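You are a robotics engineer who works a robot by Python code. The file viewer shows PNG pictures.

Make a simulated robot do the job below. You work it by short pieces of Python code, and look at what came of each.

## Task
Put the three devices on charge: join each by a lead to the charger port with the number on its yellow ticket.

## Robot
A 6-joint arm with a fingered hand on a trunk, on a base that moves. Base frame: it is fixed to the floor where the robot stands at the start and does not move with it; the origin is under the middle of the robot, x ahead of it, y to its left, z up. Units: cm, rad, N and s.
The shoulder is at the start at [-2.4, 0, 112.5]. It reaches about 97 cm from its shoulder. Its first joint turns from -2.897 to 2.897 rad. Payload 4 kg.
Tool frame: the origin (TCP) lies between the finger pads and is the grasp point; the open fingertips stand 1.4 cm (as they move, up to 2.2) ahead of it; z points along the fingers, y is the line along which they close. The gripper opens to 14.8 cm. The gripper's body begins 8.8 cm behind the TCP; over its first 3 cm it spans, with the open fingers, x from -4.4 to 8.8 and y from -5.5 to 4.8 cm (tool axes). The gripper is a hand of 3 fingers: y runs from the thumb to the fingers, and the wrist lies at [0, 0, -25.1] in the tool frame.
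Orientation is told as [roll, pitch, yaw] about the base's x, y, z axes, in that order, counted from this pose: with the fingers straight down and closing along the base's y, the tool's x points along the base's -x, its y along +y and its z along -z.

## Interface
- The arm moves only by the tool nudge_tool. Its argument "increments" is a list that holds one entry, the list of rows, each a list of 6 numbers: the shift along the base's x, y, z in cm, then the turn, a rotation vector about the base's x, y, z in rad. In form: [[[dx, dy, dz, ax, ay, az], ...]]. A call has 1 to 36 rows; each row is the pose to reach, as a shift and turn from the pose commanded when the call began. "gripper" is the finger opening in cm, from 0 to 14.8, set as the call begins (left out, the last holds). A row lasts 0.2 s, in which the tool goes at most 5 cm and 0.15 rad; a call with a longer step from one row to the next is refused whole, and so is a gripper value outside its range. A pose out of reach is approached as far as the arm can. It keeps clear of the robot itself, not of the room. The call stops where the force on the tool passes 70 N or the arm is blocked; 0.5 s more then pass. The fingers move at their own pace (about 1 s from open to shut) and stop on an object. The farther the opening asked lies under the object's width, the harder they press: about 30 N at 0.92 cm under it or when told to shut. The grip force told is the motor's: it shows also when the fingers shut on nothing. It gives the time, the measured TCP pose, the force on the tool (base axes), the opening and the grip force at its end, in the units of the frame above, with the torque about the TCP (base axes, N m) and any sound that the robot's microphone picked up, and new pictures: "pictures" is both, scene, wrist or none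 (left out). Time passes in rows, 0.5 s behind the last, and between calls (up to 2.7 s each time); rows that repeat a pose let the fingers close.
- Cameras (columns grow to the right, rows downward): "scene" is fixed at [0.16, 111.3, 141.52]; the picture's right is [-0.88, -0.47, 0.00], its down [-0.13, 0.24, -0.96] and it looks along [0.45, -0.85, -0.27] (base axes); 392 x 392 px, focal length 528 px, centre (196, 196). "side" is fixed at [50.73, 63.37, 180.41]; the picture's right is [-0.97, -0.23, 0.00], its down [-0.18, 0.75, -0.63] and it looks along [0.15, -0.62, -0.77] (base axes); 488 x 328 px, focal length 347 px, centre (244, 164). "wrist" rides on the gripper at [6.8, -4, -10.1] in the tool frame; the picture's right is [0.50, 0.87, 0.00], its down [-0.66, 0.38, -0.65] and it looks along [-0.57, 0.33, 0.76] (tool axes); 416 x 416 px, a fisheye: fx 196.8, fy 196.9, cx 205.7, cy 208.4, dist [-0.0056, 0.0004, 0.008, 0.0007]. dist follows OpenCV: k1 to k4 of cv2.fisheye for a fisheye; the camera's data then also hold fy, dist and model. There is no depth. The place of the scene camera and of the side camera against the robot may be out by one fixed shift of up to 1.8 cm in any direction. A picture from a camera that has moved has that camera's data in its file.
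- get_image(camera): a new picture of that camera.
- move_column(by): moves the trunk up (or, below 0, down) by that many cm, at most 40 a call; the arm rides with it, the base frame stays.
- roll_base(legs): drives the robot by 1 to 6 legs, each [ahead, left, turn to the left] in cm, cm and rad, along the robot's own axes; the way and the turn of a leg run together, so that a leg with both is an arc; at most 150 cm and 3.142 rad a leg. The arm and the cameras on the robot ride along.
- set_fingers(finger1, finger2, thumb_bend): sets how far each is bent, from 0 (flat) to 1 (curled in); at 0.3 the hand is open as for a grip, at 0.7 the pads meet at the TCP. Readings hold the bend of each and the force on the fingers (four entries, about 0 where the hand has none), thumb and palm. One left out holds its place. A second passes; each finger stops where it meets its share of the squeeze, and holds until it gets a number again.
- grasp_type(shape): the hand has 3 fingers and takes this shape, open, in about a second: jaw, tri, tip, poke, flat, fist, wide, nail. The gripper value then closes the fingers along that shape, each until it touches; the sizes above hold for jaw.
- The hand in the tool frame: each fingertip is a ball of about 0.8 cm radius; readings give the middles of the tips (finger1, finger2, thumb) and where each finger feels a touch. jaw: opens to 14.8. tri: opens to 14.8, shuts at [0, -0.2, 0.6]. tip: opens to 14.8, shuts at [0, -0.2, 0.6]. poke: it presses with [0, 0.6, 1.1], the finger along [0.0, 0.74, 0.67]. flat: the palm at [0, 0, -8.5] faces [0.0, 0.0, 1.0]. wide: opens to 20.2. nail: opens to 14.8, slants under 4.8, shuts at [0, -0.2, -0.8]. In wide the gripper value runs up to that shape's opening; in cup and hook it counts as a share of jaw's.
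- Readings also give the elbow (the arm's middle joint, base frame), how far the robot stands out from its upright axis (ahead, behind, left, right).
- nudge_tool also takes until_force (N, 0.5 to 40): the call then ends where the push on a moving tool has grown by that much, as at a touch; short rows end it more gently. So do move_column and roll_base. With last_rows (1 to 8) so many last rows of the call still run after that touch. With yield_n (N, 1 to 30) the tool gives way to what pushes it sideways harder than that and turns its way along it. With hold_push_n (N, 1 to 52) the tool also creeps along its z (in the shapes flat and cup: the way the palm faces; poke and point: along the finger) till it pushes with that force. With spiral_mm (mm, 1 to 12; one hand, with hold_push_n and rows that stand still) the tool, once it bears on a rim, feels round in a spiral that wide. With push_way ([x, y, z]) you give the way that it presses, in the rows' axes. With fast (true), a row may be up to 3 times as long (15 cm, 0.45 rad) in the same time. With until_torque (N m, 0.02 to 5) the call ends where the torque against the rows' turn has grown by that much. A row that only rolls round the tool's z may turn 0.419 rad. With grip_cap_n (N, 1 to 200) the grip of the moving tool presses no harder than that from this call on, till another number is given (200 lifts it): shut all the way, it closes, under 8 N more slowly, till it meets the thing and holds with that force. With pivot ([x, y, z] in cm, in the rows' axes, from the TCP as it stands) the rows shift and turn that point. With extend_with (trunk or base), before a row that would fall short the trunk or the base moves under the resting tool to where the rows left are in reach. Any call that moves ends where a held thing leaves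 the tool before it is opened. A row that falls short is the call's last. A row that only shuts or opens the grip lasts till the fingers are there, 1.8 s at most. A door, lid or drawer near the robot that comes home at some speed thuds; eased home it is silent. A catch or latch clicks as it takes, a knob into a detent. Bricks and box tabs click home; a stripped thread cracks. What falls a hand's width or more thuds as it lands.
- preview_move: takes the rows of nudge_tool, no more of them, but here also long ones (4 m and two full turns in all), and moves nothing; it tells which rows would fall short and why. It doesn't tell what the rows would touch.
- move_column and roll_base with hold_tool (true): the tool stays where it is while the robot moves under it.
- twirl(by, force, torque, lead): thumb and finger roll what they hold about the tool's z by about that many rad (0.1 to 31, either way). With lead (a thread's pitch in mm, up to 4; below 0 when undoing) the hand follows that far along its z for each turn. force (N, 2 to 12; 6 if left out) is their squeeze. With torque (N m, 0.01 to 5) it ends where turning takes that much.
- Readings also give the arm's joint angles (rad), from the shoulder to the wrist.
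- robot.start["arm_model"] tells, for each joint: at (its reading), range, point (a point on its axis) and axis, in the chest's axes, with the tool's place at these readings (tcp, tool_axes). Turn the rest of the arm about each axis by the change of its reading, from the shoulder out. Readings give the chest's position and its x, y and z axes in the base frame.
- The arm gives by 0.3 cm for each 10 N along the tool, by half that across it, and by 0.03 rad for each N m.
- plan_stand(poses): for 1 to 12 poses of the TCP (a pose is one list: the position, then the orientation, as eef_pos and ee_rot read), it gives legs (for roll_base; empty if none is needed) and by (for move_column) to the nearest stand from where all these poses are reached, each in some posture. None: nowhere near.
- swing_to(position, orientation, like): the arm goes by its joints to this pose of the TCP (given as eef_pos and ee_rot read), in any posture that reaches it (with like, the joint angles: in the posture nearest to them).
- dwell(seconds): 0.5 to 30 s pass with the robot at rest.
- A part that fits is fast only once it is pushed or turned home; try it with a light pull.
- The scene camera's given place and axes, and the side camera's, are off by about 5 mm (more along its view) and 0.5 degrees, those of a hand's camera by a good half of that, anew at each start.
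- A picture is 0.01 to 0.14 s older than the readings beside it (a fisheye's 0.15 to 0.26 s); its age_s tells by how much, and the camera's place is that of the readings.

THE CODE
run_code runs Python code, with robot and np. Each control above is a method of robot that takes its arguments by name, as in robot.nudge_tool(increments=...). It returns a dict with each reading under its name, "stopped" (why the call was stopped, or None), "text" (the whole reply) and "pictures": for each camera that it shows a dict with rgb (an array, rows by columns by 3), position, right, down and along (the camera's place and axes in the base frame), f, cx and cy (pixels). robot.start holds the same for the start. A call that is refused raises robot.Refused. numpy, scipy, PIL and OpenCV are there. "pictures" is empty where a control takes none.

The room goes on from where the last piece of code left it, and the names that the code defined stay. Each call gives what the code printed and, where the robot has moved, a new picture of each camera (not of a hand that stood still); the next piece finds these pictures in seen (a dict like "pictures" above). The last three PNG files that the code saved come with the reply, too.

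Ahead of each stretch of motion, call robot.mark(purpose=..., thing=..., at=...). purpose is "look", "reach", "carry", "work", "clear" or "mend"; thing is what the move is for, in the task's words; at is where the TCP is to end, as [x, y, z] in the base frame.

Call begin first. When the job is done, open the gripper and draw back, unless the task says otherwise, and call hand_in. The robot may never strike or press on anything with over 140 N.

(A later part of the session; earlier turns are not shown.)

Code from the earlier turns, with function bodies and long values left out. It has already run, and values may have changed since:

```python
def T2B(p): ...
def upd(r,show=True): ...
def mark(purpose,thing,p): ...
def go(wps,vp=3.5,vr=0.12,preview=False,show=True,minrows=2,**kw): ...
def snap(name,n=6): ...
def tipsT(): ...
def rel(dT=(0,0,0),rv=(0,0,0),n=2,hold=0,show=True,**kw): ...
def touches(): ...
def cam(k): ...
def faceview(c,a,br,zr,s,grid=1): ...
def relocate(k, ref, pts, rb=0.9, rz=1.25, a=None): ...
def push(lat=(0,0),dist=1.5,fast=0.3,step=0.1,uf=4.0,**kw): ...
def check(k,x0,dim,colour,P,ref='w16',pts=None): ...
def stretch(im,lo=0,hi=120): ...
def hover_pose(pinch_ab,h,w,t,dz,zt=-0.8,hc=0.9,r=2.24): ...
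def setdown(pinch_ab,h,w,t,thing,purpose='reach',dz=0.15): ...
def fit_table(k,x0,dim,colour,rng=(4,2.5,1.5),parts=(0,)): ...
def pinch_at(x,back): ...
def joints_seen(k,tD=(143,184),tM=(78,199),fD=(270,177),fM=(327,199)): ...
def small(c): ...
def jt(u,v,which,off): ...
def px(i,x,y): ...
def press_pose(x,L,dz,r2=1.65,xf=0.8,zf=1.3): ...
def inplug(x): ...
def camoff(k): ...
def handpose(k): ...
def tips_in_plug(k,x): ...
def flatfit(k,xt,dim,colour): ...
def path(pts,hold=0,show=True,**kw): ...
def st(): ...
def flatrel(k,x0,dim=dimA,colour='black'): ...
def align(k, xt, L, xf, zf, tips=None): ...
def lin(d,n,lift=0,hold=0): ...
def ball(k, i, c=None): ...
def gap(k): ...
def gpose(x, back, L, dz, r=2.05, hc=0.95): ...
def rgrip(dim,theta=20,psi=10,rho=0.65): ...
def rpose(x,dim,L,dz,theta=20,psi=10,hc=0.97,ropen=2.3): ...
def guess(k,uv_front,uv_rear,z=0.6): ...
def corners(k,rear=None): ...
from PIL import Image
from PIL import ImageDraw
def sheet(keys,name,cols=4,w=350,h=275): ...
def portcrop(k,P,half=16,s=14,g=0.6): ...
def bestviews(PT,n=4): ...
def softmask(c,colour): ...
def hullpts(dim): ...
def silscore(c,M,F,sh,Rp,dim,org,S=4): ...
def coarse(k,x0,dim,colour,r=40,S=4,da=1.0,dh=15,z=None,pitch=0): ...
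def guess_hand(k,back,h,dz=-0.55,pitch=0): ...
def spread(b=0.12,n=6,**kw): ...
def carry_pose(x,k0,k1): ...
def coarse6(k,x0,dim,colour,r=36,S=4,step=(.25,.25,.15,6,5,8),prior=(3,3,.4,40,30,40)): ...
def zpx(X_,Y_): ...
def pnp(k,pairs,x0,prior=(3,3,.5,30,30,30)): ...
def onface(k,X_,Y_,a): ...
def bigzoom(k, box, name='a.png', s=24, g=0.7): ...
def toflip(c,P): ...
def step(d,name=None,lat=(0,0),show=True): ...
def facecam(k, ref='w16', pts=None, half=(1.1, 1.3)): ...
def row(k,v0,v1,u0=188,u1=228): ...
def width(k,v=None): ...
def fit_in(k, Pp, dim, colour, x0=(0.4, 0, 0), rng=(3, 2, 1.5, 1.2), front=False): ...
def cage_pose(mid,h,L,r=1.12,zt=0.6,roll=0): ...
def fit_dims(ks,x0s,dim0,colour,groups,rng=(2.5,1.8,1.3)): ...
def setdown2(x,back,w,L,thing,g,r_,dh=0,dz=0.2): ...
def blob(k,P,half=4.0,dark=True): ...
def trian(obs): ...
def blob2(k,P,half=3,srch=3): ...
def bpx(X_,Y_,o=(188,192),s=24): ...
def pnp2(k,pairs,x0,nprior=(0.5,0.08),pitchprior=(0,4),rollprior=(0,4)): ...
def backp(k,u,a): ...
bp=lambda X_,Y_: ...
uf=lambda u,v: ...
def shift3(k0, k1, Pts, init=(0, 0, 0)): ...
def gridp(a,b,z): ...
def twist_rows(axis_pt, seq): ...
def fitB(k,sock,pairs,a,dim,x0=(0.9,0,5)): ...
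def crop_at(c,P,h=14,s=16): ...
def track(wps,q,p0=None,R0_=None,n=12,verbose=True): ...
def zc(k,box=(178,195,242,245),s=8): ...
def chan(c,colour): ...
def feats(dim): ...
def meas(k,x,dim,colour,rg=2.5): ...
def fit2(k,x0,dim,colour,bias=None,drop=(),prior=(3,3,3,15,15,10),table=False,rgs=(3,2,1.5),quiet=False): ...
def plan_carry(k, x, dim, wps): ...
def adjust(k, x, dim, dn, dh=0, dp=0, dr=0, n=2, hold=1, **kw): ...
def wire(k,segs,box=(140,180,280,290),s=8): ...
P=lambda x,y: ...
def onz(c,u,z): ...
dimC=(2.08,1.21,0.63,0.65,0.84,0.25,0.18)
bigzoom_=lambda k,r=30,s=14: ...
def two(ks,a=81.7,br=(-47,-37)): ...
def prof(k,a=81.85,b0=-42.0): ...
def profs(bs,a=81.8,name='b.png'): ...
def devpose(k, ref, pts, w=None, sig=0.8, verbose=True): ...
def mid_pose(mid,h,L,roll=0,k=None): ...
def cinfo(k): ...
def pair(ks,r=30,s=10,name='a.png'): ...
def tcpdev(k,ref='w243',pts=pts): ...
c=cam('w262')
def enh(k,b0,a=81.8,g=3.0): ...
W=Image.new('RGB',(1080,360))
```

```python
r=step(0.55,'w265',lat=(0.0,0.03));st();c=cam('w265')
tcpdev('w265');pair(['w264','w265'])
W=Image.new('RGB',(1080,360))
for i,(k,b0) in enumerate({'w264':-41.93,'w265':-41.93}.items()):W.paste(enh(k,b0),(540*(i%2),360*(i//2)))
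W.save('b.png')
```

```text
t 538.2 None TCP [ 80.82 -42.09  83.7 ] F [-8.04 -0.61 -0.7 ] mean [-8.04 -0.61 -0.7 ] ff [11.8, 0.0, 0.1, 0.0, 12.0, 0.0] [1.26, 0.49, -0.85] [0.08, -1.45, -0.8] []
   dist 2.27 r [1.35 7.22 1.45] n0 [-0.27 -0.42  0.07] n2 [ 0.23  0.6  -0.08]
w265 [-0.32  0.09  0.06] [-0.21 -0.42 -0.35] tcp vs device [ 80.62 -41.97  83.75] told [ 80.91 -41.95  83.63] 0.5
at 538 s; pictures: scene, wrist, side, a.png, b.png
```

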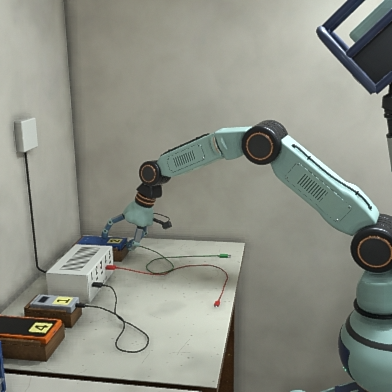

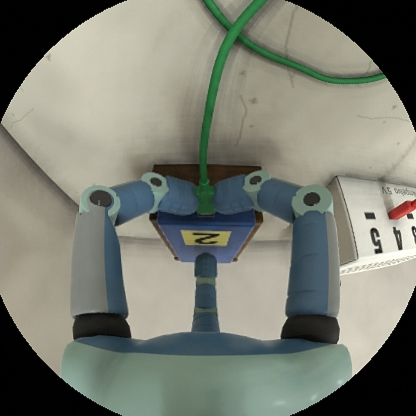

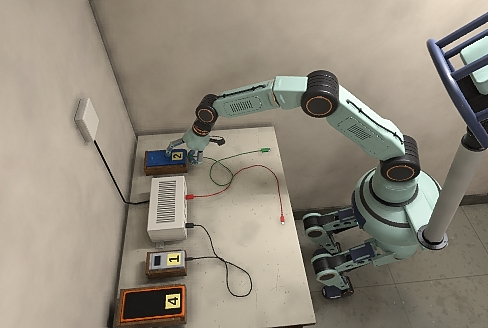

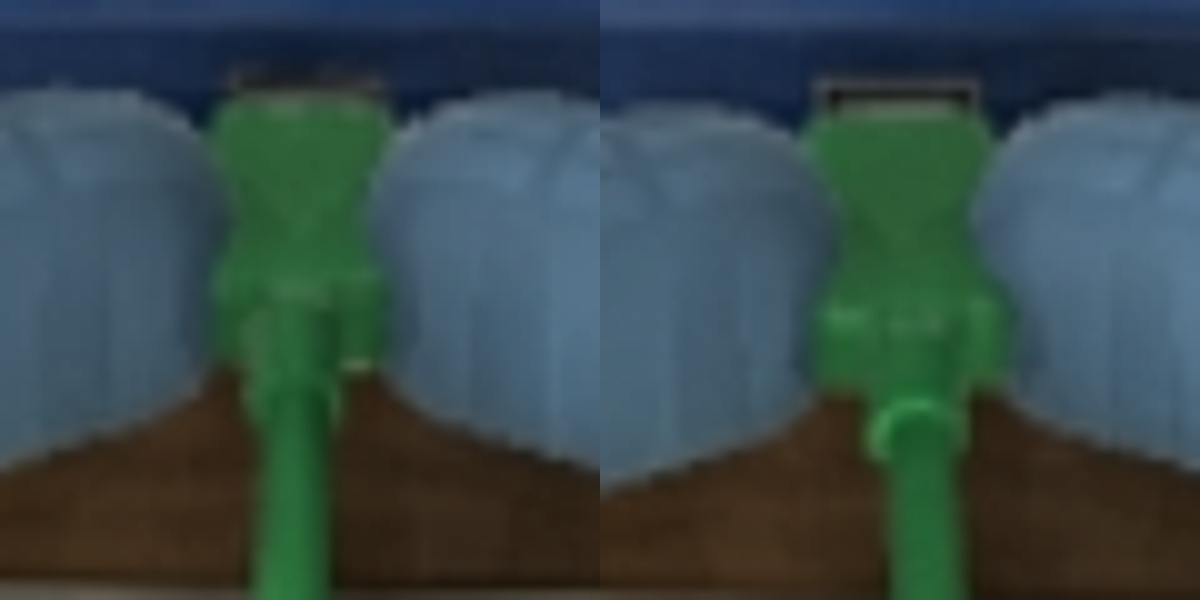

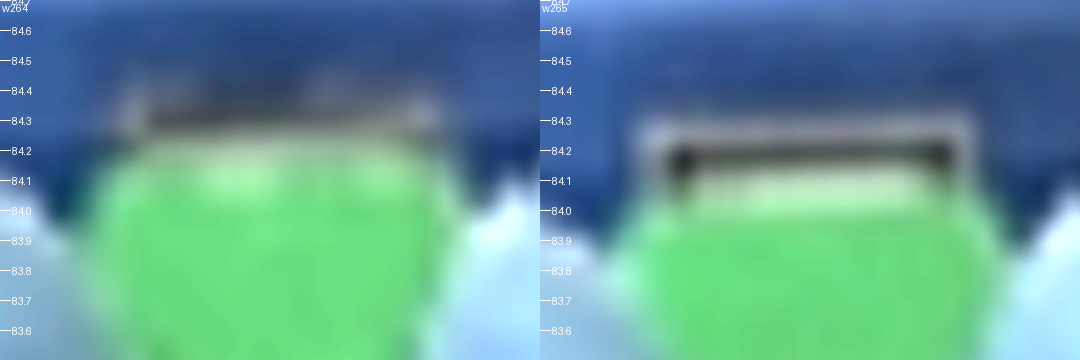

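```python
r=path([[0,0.03,0.09],[0.03,0.05,0.18],[0.12,0.05,0.2],[0.22,0.05,0.2]],hold=1);st();print([l for l in r['text'].split('\n') if 'hear' in l])
snap('w266',10);tcpdev('w266');pair(['w265','w266'])
W=Image.new('RGB',(1080,360))
for i,(k,b0) in enumerate({'w265':-41.93,'w266':-41.93}.items()):W.paste(enh(k,b0),(540*(i%2),360*(i//2)))
W.save('b.png')
```

```text
t 539.3 stop None TCP_T [ 81.05 -42.06  83.9 ] rot [0.188, -0.348, -0.223] F_T [-8.77 -1.2  -0.3 ] tq [0.01, -0.02, -0.04]
   bend [0.72, 0.36, 0.6] ff [12.3, 0.1, 0.1, 0.0, 12.2, 0.1] tips [[1.26, 0.49, -0.85], [-6.23, 3.64, 0.23], [0.08, -1.45, -0.8]] gf 12.1 q [0.278, 0.586, 0.0, 1.204, 0.202, 0.764, -1.431]
    {'touch': [[1.03, 0.02, -0.82], None, [0.34, -0.98, -0.72]], "joints allow a turn about the tool's z of": [4.363, -1.571]}
   dist 2.27 r [1.35 7.22 1.45] n0 [-0.23 -0.47  0.03] n2 [0.26 0.47 0.08]
[]
w266 [-0.18  0.11  0.11] [-0.12 -0.08 -0.48] tcp vs device [ 80.76 -41.9   84.04] told [ 80.94 -41.9   83.92] 0.49
at 539 s; pictures: scene, wrist, side, a.png, b.png
```

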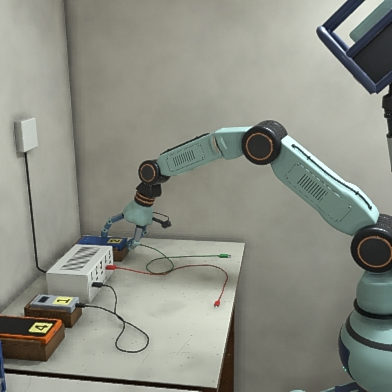

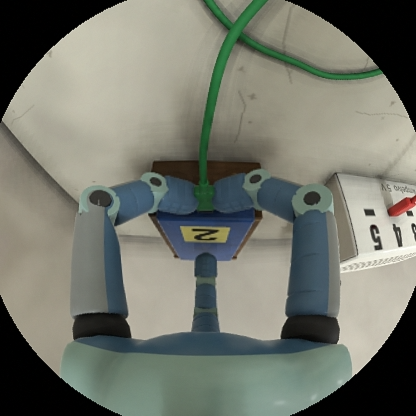

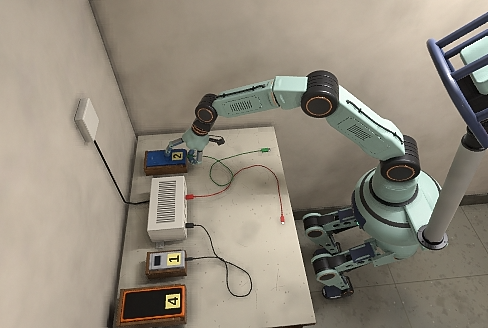

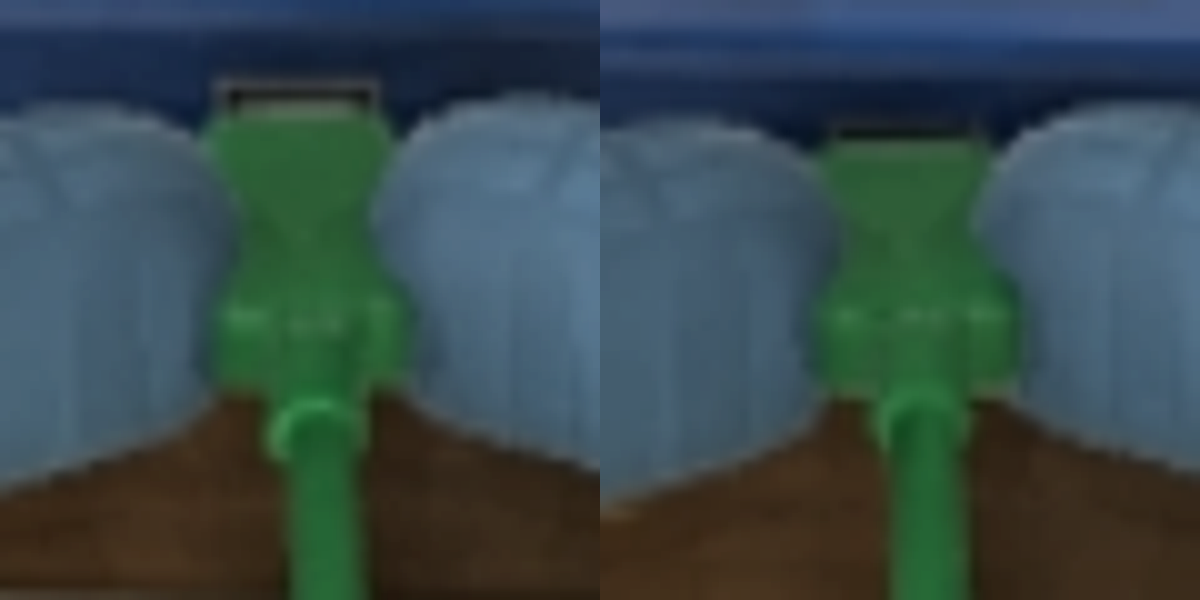

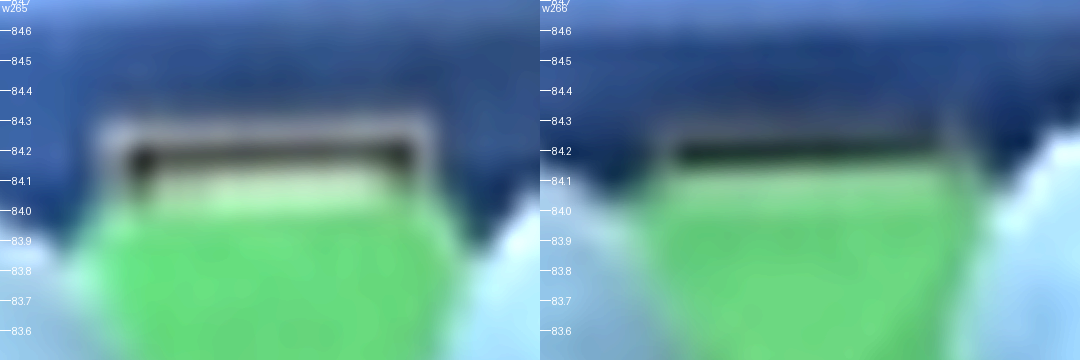

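```python
r=step(0.35,'w267',lat=(0.04,-0.02));st();c=cam('w267')
tcpdev('w267');pair(['w266','w267'])
W=Image.new('RGB',(1080,360))
for i,(k,b0) in enumerate({'w266':-41.93,'w267':-41.93}.items()):W.paste(enh(k,b0),(540*(i%2),360*(i//2)))
W.save('b.png')
```

```text
t 540.0 None TCP [ 81.38 -41.96  83.92] F [-10.65  -2.04   0.6 ] mean [-10.65  -2.04   0.6 ] ff [11.7, 0.1, 0.0, 0.0, 12.8, 0.0] [1.31, 0.39, -0.88] [0.08, -1.45, -0.8] []
   dist 2.21 r [1.37 7.22 1.45] n0 [-0.25 -0.43  0.08] n2 [0.27 0.45 0.01]
w267 [-0.23  0.17 -0.03] [-0.04 -0.22 -0.54] tcp vs device [ 81.05 -41.86  84.04] told [ 81.26 -41.91  84.03] 0.49
at 540 s; pictures: scene, wrist, side, a.png, b.png
```

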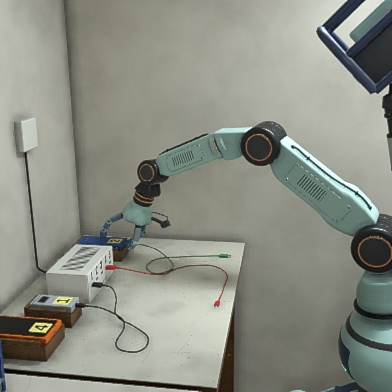

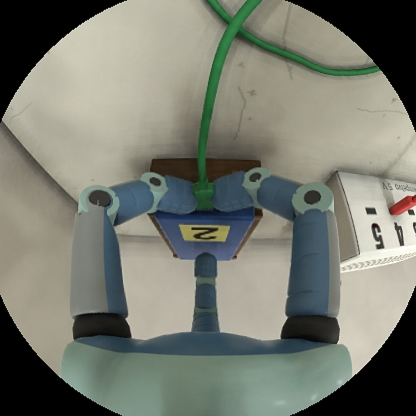

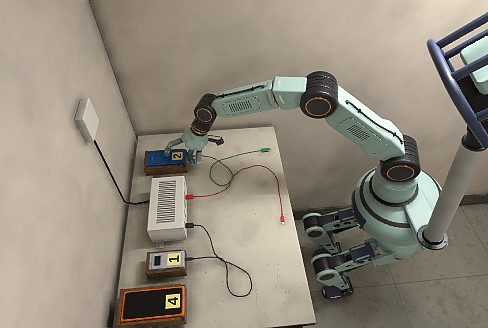

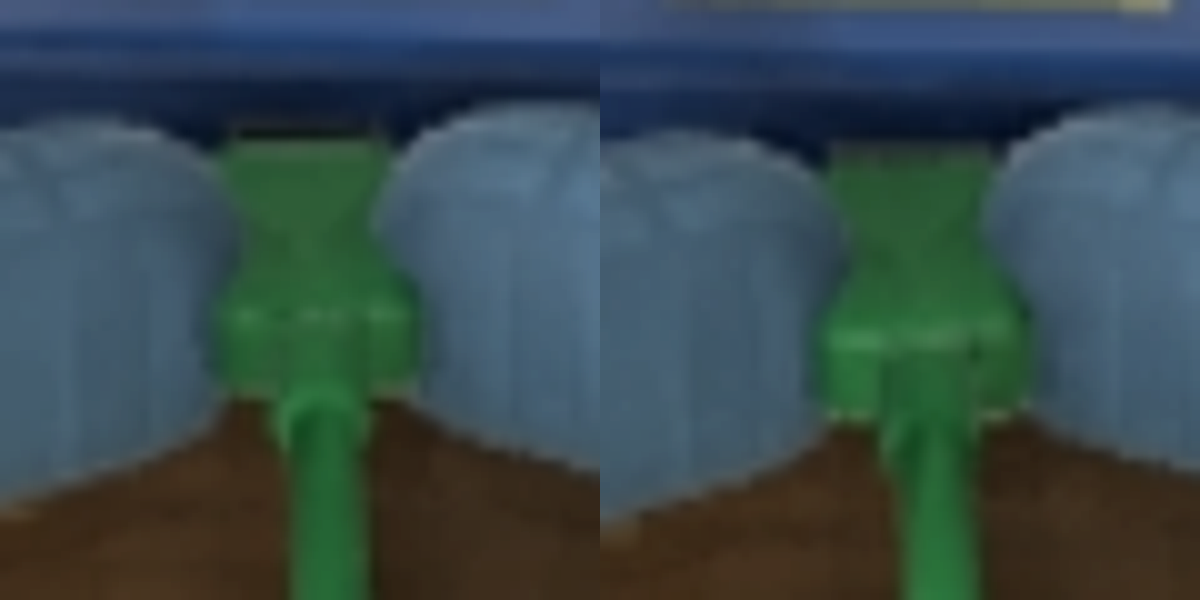

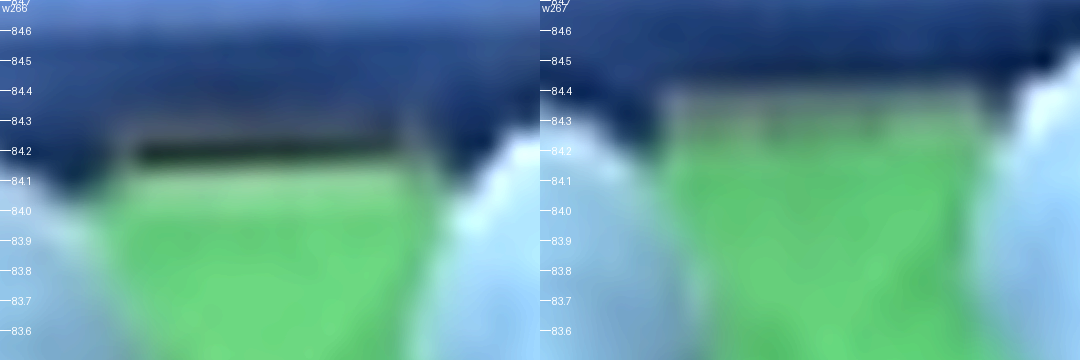

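```python
r=step(0.3,'w268',lat=(-0.03,0.0));st();c=cam('w268')
tcpdev('w268');pair(['w267','w268'])
W=Image.new('RGB',(1080,360))
for i,(k,b0) in enumerate({'w267':-41.93,'w268':-41.93}.items()):W.paste(enh(k,b0),(540*(i%2),360*(i//2)))
W.save('b.png')
```

```text
t 540.8 None TCP [ 81.87 -41.99  83.92] F [-10.81  -2.19   1.3 ] mean [-10.81  -2.19   1.3 ] ff [11.7, 0.0, 0.0, 0.0, 13.0, 0.1] [1.41, 0.24, -0.89] [0.08, -1.45, -0.8] []
   dist 2.15 r [1.43 7.22 1.45] n0 [-0.37 -0.28  0.01] n2 [0.17 0.45 0.01]
w268 [-0.28  0.07  0.06] [-0.25 -0.34 -0.37] tcp vs device [ 81.47 -41.91  84.04] told [ 81.73 -41.87  83.93] 0.49
at 541 s; pictures: scene, wrist, side, a.png, b.png
```

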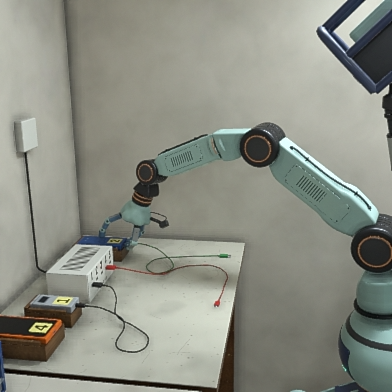

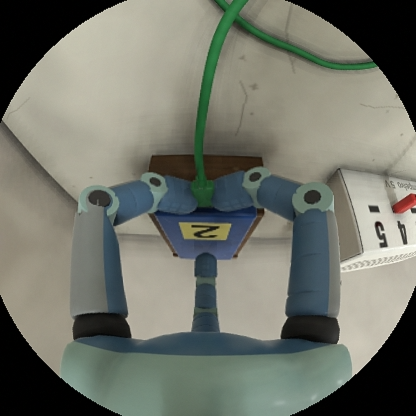

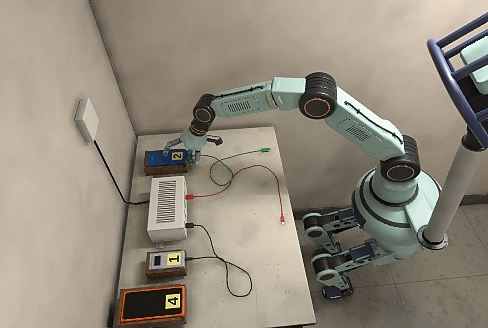

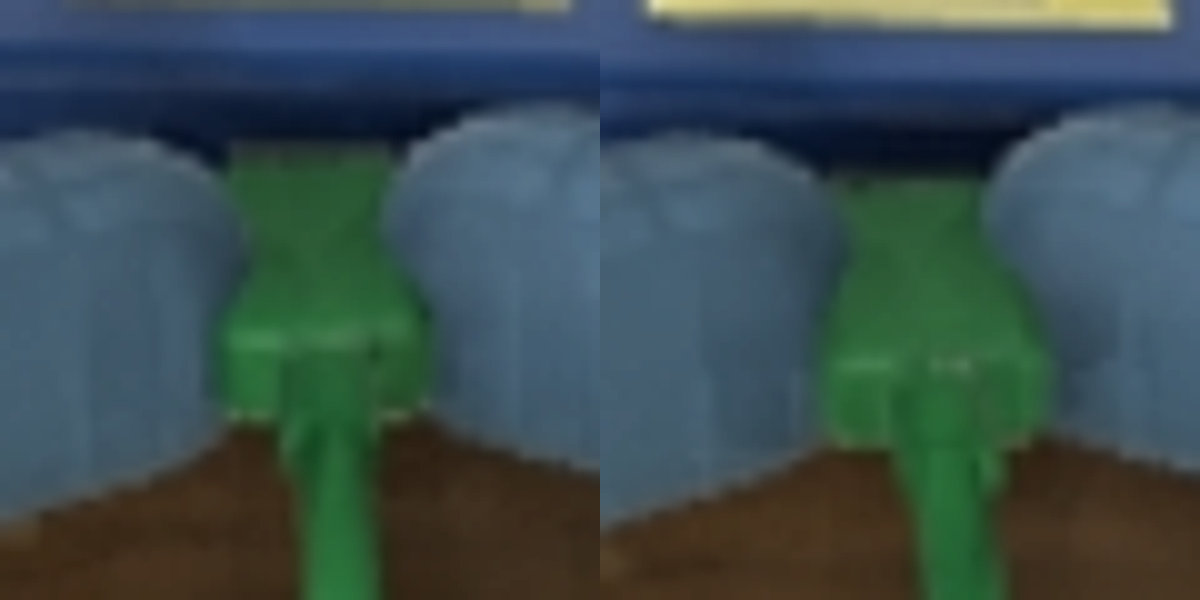

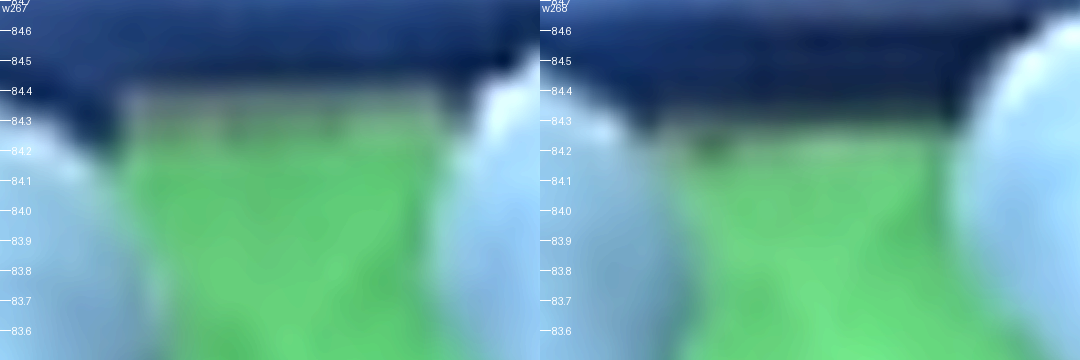

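```python
pc,Rc=cage_pose([78.25,-41.98,84.1],0,28,r=0.6,zt=0.42)
mark('work','green lead: press the small plug home in device 2',pc)
r=rel((-0.45,0,0),n=1)
r=upd(robot.set_fingers(finger1=0.5,thumb_bend=0.5));print(tipsT())
snap('w269',6)
if max(r['finger forces'])<1:
    r=go([(pc,Rc)],vp=1.3,vr=0.06,grip_cap_n=30);print(tipsT())
    snap('w270',6);c=cam('w270')
    xc_,im,nose=fit2('w270',[81.7,-42,84.1,0,0,0],dimC,'green',drop=('tl','tr'),prior=(.3,.3,.3,6,6,5));im.save('a.png')
    faceview(c,79.6,(-45,-39),(81,87),120).save('b.png')
```

```text
t 541.3 stop None TCP_T [ 81.52 -41.93  83.94] rot [0.188, -0.351, -0.223] F_T [-1.79 -1.82  1.1 ] tq [-0.02, 0.0, 0.0]
   bend [0.72, 0.36, 0.6] ff [10.1, 0.0, 0.0, 0.0, 11.7, 0.1] tips [[1.3, 0.5, -0.93], [-6.23, 3.64, 0.23], [0.08, -1.45, -0.8]] gf 11.1 q [0.274, 0.597, 0.0, 1.185, 0.199, 0.77, -1.426]
    {'touch': [[1.13, -0.06, -0.96], None, [0.27, -0.96, -0.75]], "joints allow a turn about the tool's z of": [4.363, -1.571]}
t 542.5 stop None TCP_T [ 81.77 -41.86  83.91] rot [0.188, -0.353, -0.223] F_T [-0.28  0.1   0.4 ] tq [-0.03, -0.03, 0.03]
   bend [0.59, 0.3, 0.5] ff [0.1, 0.0, 0.1, 0.1, 0.0, 0.1] tips [[2.77, 1.66, -0.16], [-7.12, 4.12, 0.2], [-0.01, -3.99, 0.31]] gf 0.1 q [0.272, 0.599, 0.0, 1.18, 0.199, 0.77, -1.424]
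    {'mean force': [-0.69, -0.33, 0.19]}
[[ 80.27 -39.05  83.39]
 [ 89.44 -41.81  86.91]
 [ 80.05 -45.34  82.93]]
t 543.9 stop None TCP_T [ 78.14 -42.18  84.55] rot [0.252, -0.417, -0.25] F_T [-0.32 -0.63 -0.4 ] tq [0.02, 0.0, 0.04]
   bend [0.5, 0.15, 0.49] ff [0.1, 0.0, 0.0, 0.1, 0.1, 0.0] tips [[3.9, 2.27, 0.55], [-8.61, 4.98, -0.3], [0.11, -4.5, 0.57]] gf 0.0 q [0.312, 0.463, 0.0, 1.447, 0.361, 0.583, -1.595]
    {"joints allow a turn about the tool's z of": [4.538, -1.396]}
[[ 76.44 -38.26  83.  ]
 [ 86.81 -42.2   89.44]
 [ 76.31 -46.01  82.97]]
w270 sh [ 81.23 -41.98  84.11] hpr [0.56 0.31 0.61] sd [0.31 0.04 0.11 1.27 1.22 1.87] nose [ 81.88 -41.97  84.11]
   res {'rl': 0.9, 'rr': 1.0, 'bl': -0.1, 'br': 0.1, 'sl': -0.0, 'sr': 0.1, 'fl': -0.5, 'fr': -0.6}
at 544 s; pictures: scene, wrist, side, a.png, b.png
```

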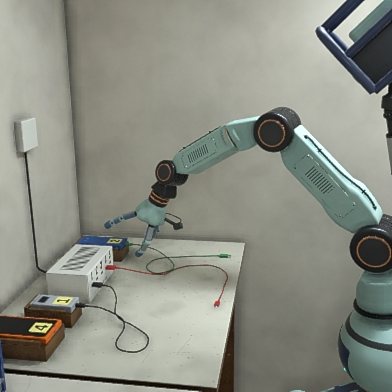

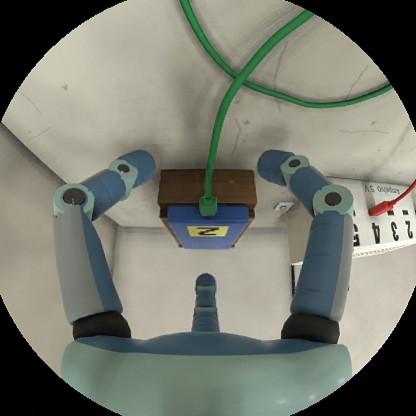

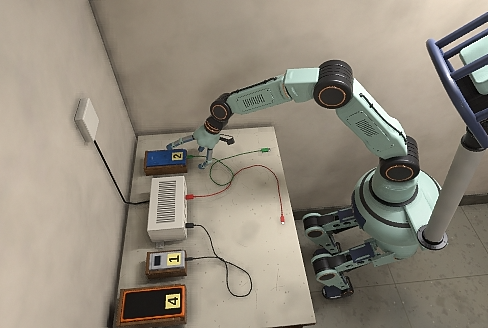

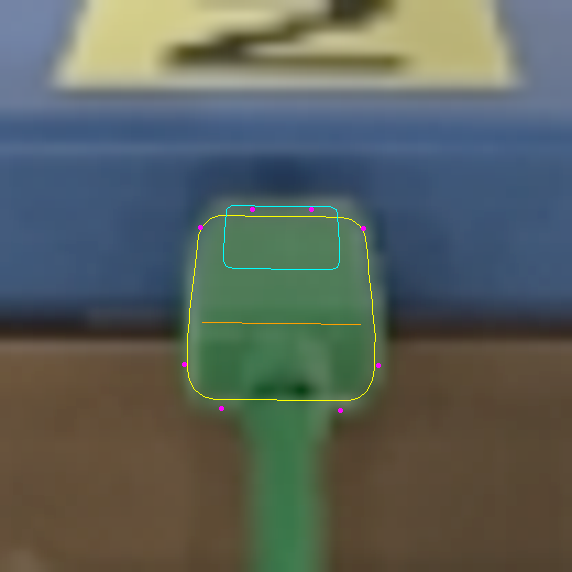

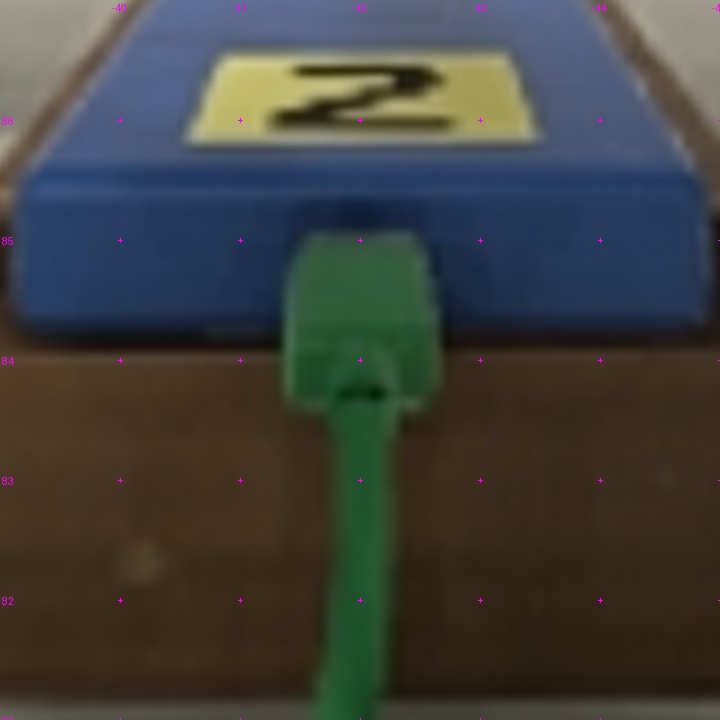

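```python
r=upd(robot.set_fingers(finger1=0.722,thumb_bend=0.714));print(tipsT(),touches())
r=step(0.55,'w271',lat=(0.12,-0.03));print(tipsT(),touches(),r['bend'])
faceview(cam('w271'),79.6,(-45,-39),(81,87),120).save('b.png')
```

```text
t 545.1 stop None TCP_T [ 78.12 -42.17  84.53] rot [0.252, -0.415, -0.25] F_T [-0.31  0.32  0.1 ] tq [0.01, 0.0, -0.03]
   bend [0.69, 0.15, 0.69] ff [0.1, 0.0, 0.1, 0.1, 0.1, 0.1] tips [[1.04, 0.44, 0.57], [-8.61, 4.98, -0.3], [0.0, -0.7, 0.56]] gf 0.1 q [0.311, 0.463, 0.0, 1.445, 0.36, 0.585, -1.593]
    {'mean force': [0.11, -0.12, -0.03]}
[[ 77.79 -41.27  83.71]
 [ 86.8  -42.2   89.4 ]
 [ 78.07 -42.78  83.87]] []
t 546.2 None TCP [ 78.55 -42.19  84.58] F [-4.02 -0.62  0.3 ] mean [-4.02 -0.62  0.3 ] ff [0.0, 0.0, 0.1, 0.1, 2.1, 0.0] [0.67, 0.37, 0.48] [0.0, -0.7, 0.56] []
[[ 78.43 -41.54  83.97]
 [ 87.23 -42.21  89.45]
 [ 78.5  -42.8   83.92]] [None, None, [79.14, -42.65, 84.07]] [0.7, 0.15, 0.7]
at 546 s; pictures: scene, wrist, side, b.png
```

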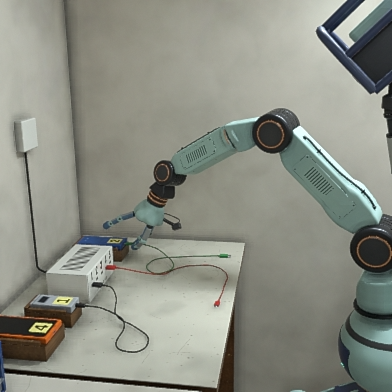

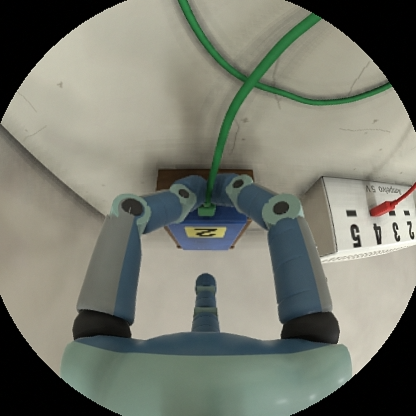

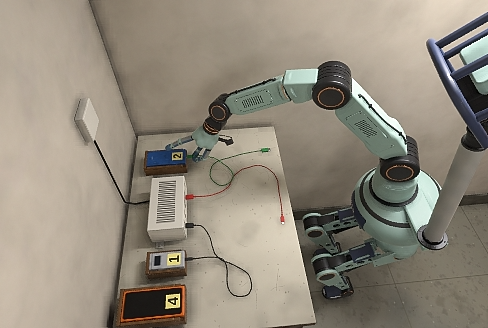

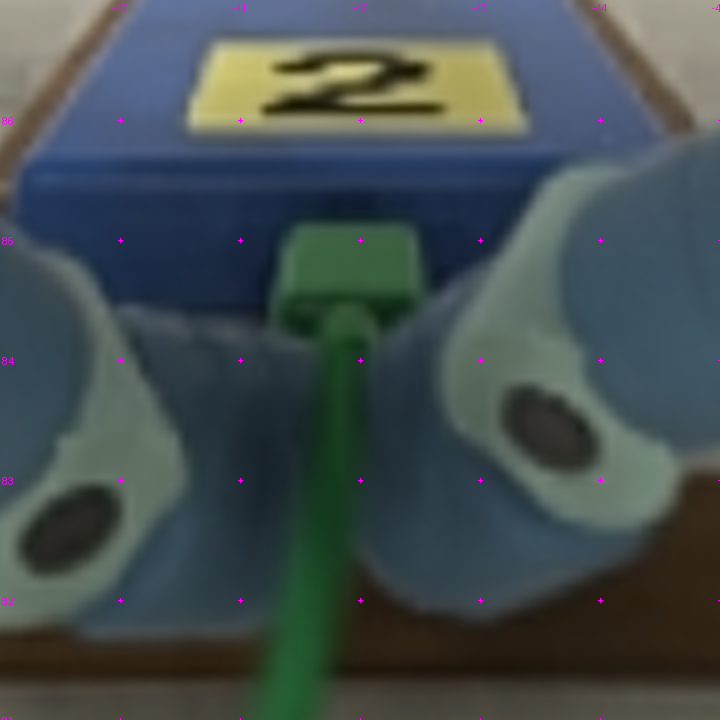

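```python
mark('mend','green lead: press the small plug home in device 2',T2B([78.9,-42.1,84.9]))
r=upd(robot.set_fingers(finger1=0.665,thumb_bend=0.665));print(tipsT(),touches())
r=rel((-0.3,0.05,0.35),n=2)
snap('w272',4)
r=upd(robot.set_fingers(finger1=0.722,thumb_bend=0.714));print(tipsT(),touches())
snap('w273',4)
W=Image.new('RGB',(1200,600))
for i,k in enumerate(['w272','w273']):W.paste(faceview(cam(k),79.4,(-45,-39),(81,87),100),(600*i,0))
W.save('b.png')
```

```text
t 547.4 stop None TCP_T [ 78.76 -41.93  84.48] rot [0.254, -0.415, -0.248] F_T [ 0.34 -0.86 -0.4 ] tq [0.02, -0.01, -0.03]
   bend [0.66, 0.15, 0.66] ff [0.0, 0.0, 0.1, 0.1, 0.0, 0.0] tips [[1.45, 0.8, 0.56], [-8.61, 4.98, -0.3], [0.0, -1.63, 0.56]] gf 0.0 q [0.304, 0.475, 0.0, 1.422, 0.347, 0.593, -1.576]
    {'mean force': [-1.2, -0.52, -0.31]}
[[ 78.26 -40.51  83.58]
 [ 87.43 -41.94  89.36]
 [ 78.29 -43.34  83.61]] []
t 548.1 stop None TCP_T [ 78.45 -41.91  85.  ] rot [0.254, -0.415, -0.248] F_T [ 0.82 -0.39 -0.6 ] tq [0.02, 0.01, 0.02]
   bend [0.66, 0.15, 0.66] ff [0.1, 0.1, 0.1, 0.0, 0.0, 0.0] tips [[1.45, 0.8, 0.56], [-8.61, 4.98, -0.3], [0.0, -1.63, 0.56]] gf 0.0 q [0.305, 0.463, 0.0, 1.435, 0.347, 0.593, -1.576]
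    {"joints allow a turn about the tool's z of": [4.538, -1.396]}
t 549.0 stop None TCP_T [ 78.3  -41.78  84.98] rot [0.254, -0.415, -0.248] F_T [-0.1  -0.28  0.8 ] tq [0.01, -0.02, 0.02]
   bend [0.7, 0.15, 0.7] ff [0.0, 0.1, 0.0, 0.0, 0.0, 0.1] tips [[0.69, 0.64, 0.51], [-8.61, 4.98, -0.3], [0.0, -0.92, 0.59]] gf 0.2 q [0.305, 0.463, 0.0, 1.436, 0.349, 0.593, -1.578]
    {'mean force': [-0.79, -0.36, -0.11]}
[[ 78.29 -40.89  84.4 ]
 [ 86.97 -41.8   89.86]
 [ 78.16 -42.58  84.25]] []
at 549 s; pictures: scene, wrist, side, b.png
```

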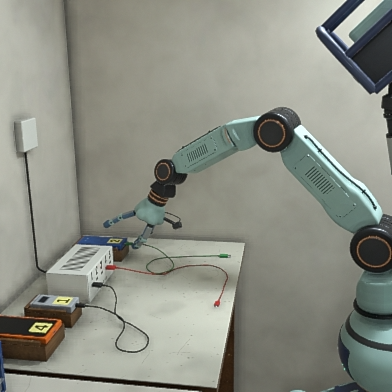

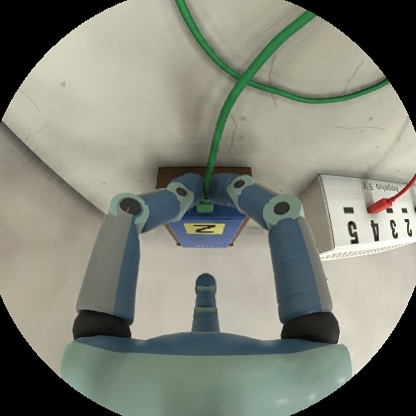

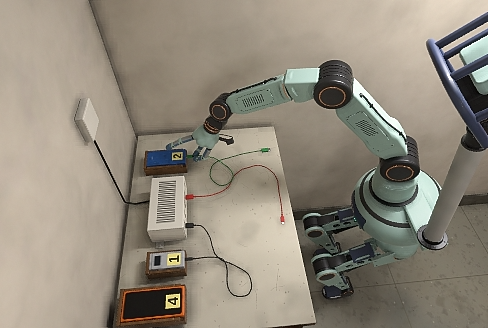

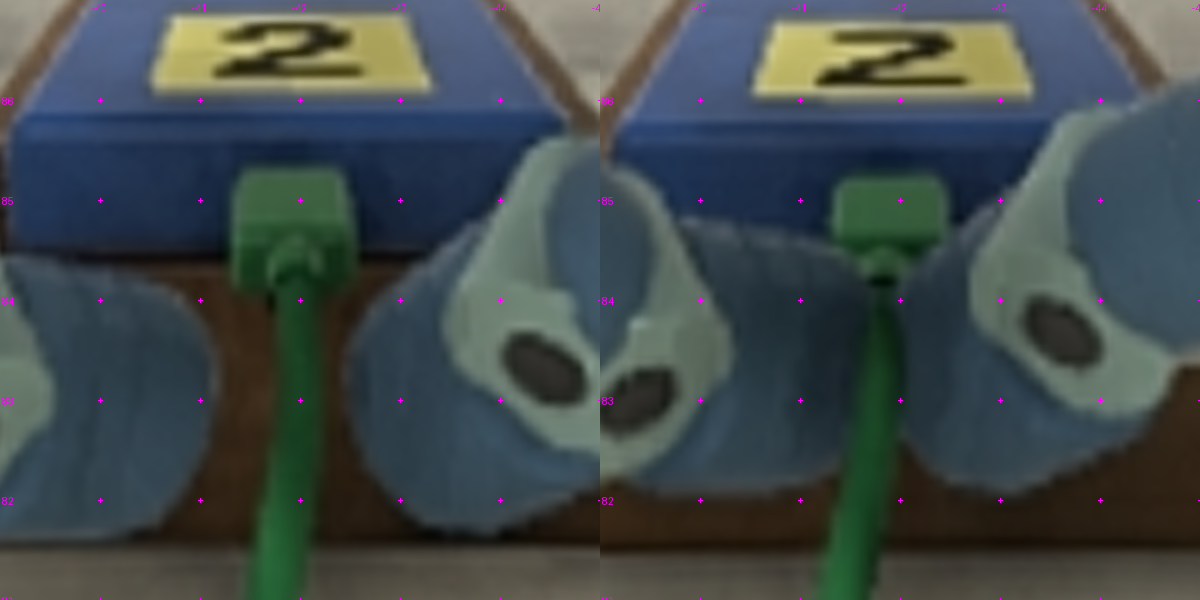

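```python
r=upd(robot.set_fingers(finger1=0.67,thumb_bend=0.67),show=False)
r=rel((-0.15,-0.1,0.75),n=2)
r=upd(robot.set_fingers(finger1=0.722,thumb_bend=0.714));print(tipsT(),touches())
r=path([[0,0,-0.25],[0,0,-0.5],[0,0,-0.7]],hold=1);print(tipsT(),touches())
snap('w274',6)
W=Image.new('RGB',(1200,600))
for i,k in enumerate(['w273','w274']):W.paste(faceview(cam(k),79.4,(-45,-39),(81,87),100),(600*i,0))
W.save('b.png')
```

```text
t 550.6 stop None TCP_T [ 78.22 -41.92  85.74] rot [0.254, -0.415, -0.248] F_T [-0.75  0.58 -0.4 ] tq [-0.01, 0.01, -0.01]
   bend [0.67, 0.15, 0.67] ff [0.0, 0.1, 0.0, 0.1, 0.0, 0.0] tips [[1.05, 0.73, 0.57], [-8.61, 4.98, -0.3], [0.02, -1.41, 0.57]] gf 0.2 q [0.309, 0.452, 0.0, 1.431, 0.344, 0.609, -1.574]
    {"joints allow a turn about the tool's z of": [4.538, -1.396]}
t 551.5 stop None TCP_T [ 78.23 -41.91  85.71] rot [0.254, -0.415, -0.248] F_T [-0.31  0.95 -1.4 ] tq [-0.02, -0.01, -0.01]
   bend [0.71, 0.15, 0.69] ff [0.0, 0.1, 0.0, 0.1, 0.0, 0.0] tips [[0.6, 0.28, 0.45], [-8.61, 4.98, -0.3], [0.01, -0.85, 0.55]] gf 0.0 q [0.309, 0.452, 0.0, 1.431, 0.344, 0.609, -1.574]
    {'mean force': [-0.21, -0.43, -0.08]}
[[ 78.1  -41.37  85.13]
 [ 86.9  -41.92  90.59]
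 [ 78.09 -42.64  85.02]] []
t 552.4 stop None TCP_T [ 78.3  -41.96  84.94] rot [0.254, -0.415, -0.248] F_T [ 0.34 -0.86  0.5 ] tq [0.01, 0.03, 0.01]
   bend [0.71, 0.15, 0.7] ff [0.0, 0.0, 0.0, 0.1, 0.0, 0.0] tips [[0.6, 0.28, 0.45], [-8.61, 4.98, -0.3], [0.01, -0.85, 0.55]] gf 0.0 q [0.309, 0.459, 0.0, 1.438, 0.351, 0.593, -1.581]
    {"joints allow a turn about the tool's z of": [4.538, -1.396]}
[[ 78.18 -41.41  84.36]
 [ 86.98 -41.97  89.82]
 [ 78.17 -42.69  84.25]] []
at 552 s; pictures: scene, wrist, side, b.png
```

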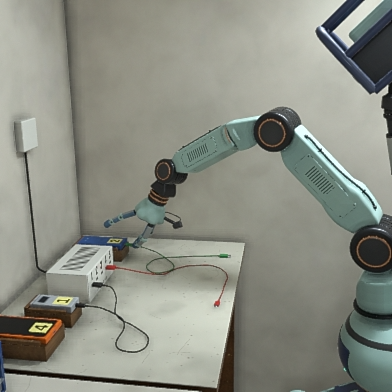

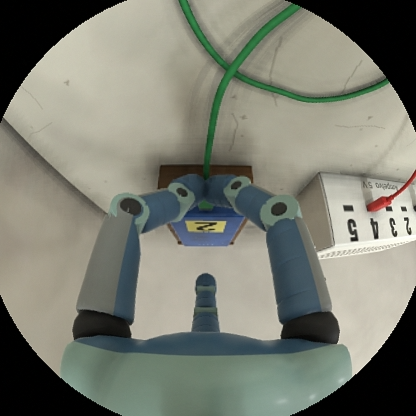

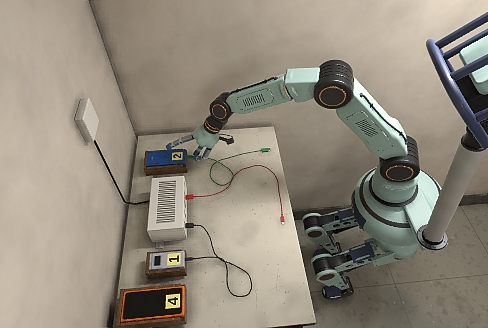

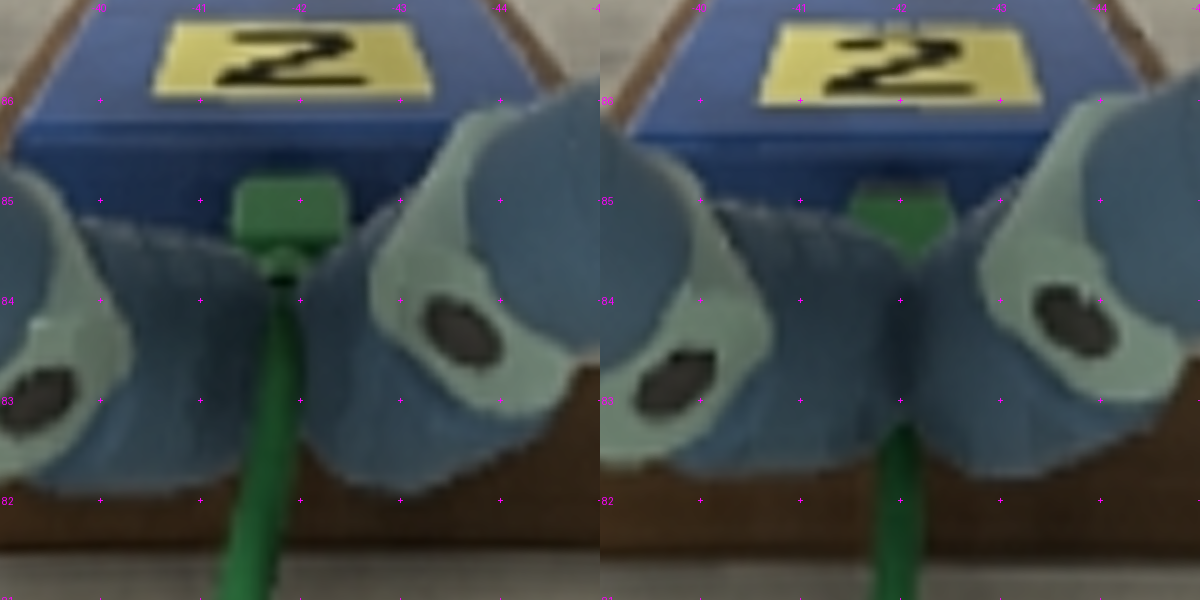

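```python
r=path([[0.15,0.02,-0.12],[0.4,0.03,-0.16],[0.65,0.03,-0.16],[0.85,0.03,-0.16]],hold=1);print(tipsT(),touches(),[l for l in r['text'].split('\n') if 'hear' in l])
snap('w275',6)
W=Image.new('RGB',(1200,600))
for i,k in enumerate(['w274','w275']):W.paste(faceview(cam(k),79.4,(-45,-39),(81,87),100),(600*i,0))
W.save('b.png')
```

```text
t 553.9 stop None TCP_T [ 78.56 -41.92  84.9 ] rot [0.247, -0.405, -0.248] F_T [-13.16  -0.43   0.6 ] tq [-0.02, 0.17, 0.01]
   bend [0.71, 0.15, 0.71] ff [10.2, 0.0, 0.0, 0.1, 5.9, 0.1] tips [[0.72, 0.2, 0.49], [-8.61, 4.98, -0.3], [-0.04, -0.5, 0.49]] gf 7.8 q [0.304, 0.48, 0.0, 1.407, 0.335, 0.614, -1.564]
    {'touch': [[0.33, 0.34, 1.25], None, [-0.14, -0.3, 0.9]], "joints allow a turn about the tool's z of": [4.538, -1.396]}
[[ 78.32 -41.38  84.22]
 [ 87.29 -41.95  89.68]
 [ 78.59 -42.37  84.37]] [[79.03, -41.46, 83.73], None, [78.94, -42.25, 84.09]] []
at 554 s; pictures: scene, wrist, side, b.png
```

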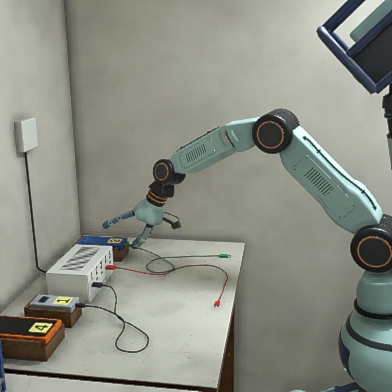

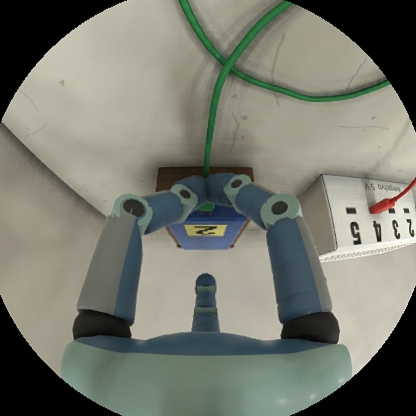

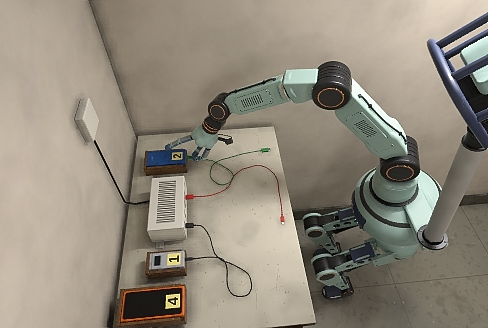

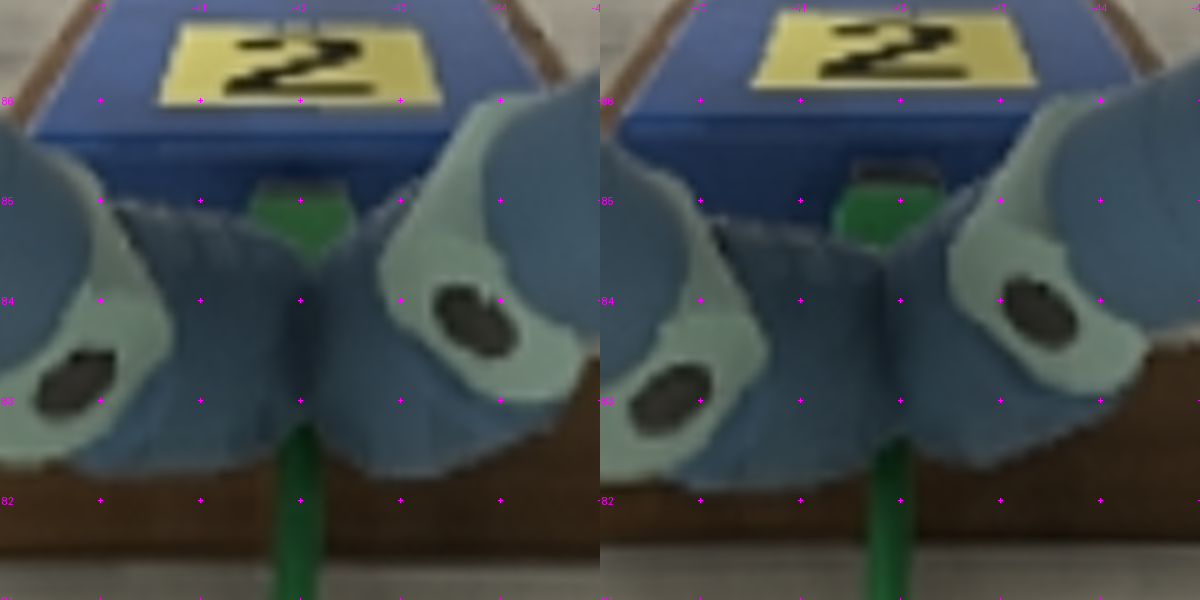

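```python
r=rel((-0.6,0,0.1),n=2)
r=upd(robot.set_fingers(finger1=0.6,thumb_bend=0.6));print(tipsT(),touches())
snap('w276',8);c=cam('w276')
xc_,im,nose=fit2('w276',[81.5,-42,84.05,0,6,0],dimC,'green',drop=('tl','tr'),prior=(.3,.3,.3,6,10,5));im.save('a.png')
W=Image.new('RGB',(1200,600))
for i,k in enumerate(['w270','w276']):W.paste(faceview(cam(k),81.8,(-44,-40),(81.8,85.8),150),(600*i,0))
W.save('b.png')
```

```text
t 554.8 stop None TCP_T [ 78.42 -41.88  84.97] rot [0.251, -0.413, -0.248] F_T [-2.27  0.47  0.2 ] tq [-0.01, 0.01, 0.02]
   bend [0.71, 0.15, 0.71] ff [4.1, 0.0, 0.0, 0.0, 0.1, 0.0] tips [[0.53, 0.27, 0.32], [-8.61, 4.98, -0.3], [0.04, -0.67, 0.47]] gf 1.6 q [0.305, 0.466, 0.0, 1.428, 0.344, 0.602, -1.574]
    {'touch': [[0.23, 0.47, 1.11], None, None], "joints allow a turn about the tool's z of": [4.538, -1.396]}
t 555.7 stop None TCP_T [ 78.5  -41.89  84.91] rot [0.252, -0.414, -0.249] F_T [-0.64 -0.63 -0.5 ] tq [0.0, 0.01, 0.0]
   bend [0.6, 0.15, 0.59] ff [0.0, 0.1, 0.1, 0.0, 0.0, 0.0] tips [[2.3, 1.34, 0.6], [-8.61, 4.98, -0.3], [0.01, -2.66, 0.54]] gf 0.0 q [0.305, 0.466, 0.0, 1.426, 0.346, 0.599, -1.574]
    {'mean force': [-0.62, 0.13, 0.12]}
[[ 77.62 -39.57  83.76]
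 [ 87.18 -41.91  89.78]
 [ 77.55 -44.18  83.82]] []
w276 sh [ 81.25 -41.93  84.07] hpr [-2.32  5.15  0.47] sd [0.22 0.04 0.09 1.12 1.23 1.98] nose [ 81.9  -41.96  84.13]
   res {'rl': 0.6, 'rr': 0.5, 'bl': -0.1, 'br': 0.1, 'sl': -0.1, 'sr': 0.2, 'fl': -0.3, 'fr': -0.3}
at 556 s; pictures: scene, wrist, side, a.png, b.png
```

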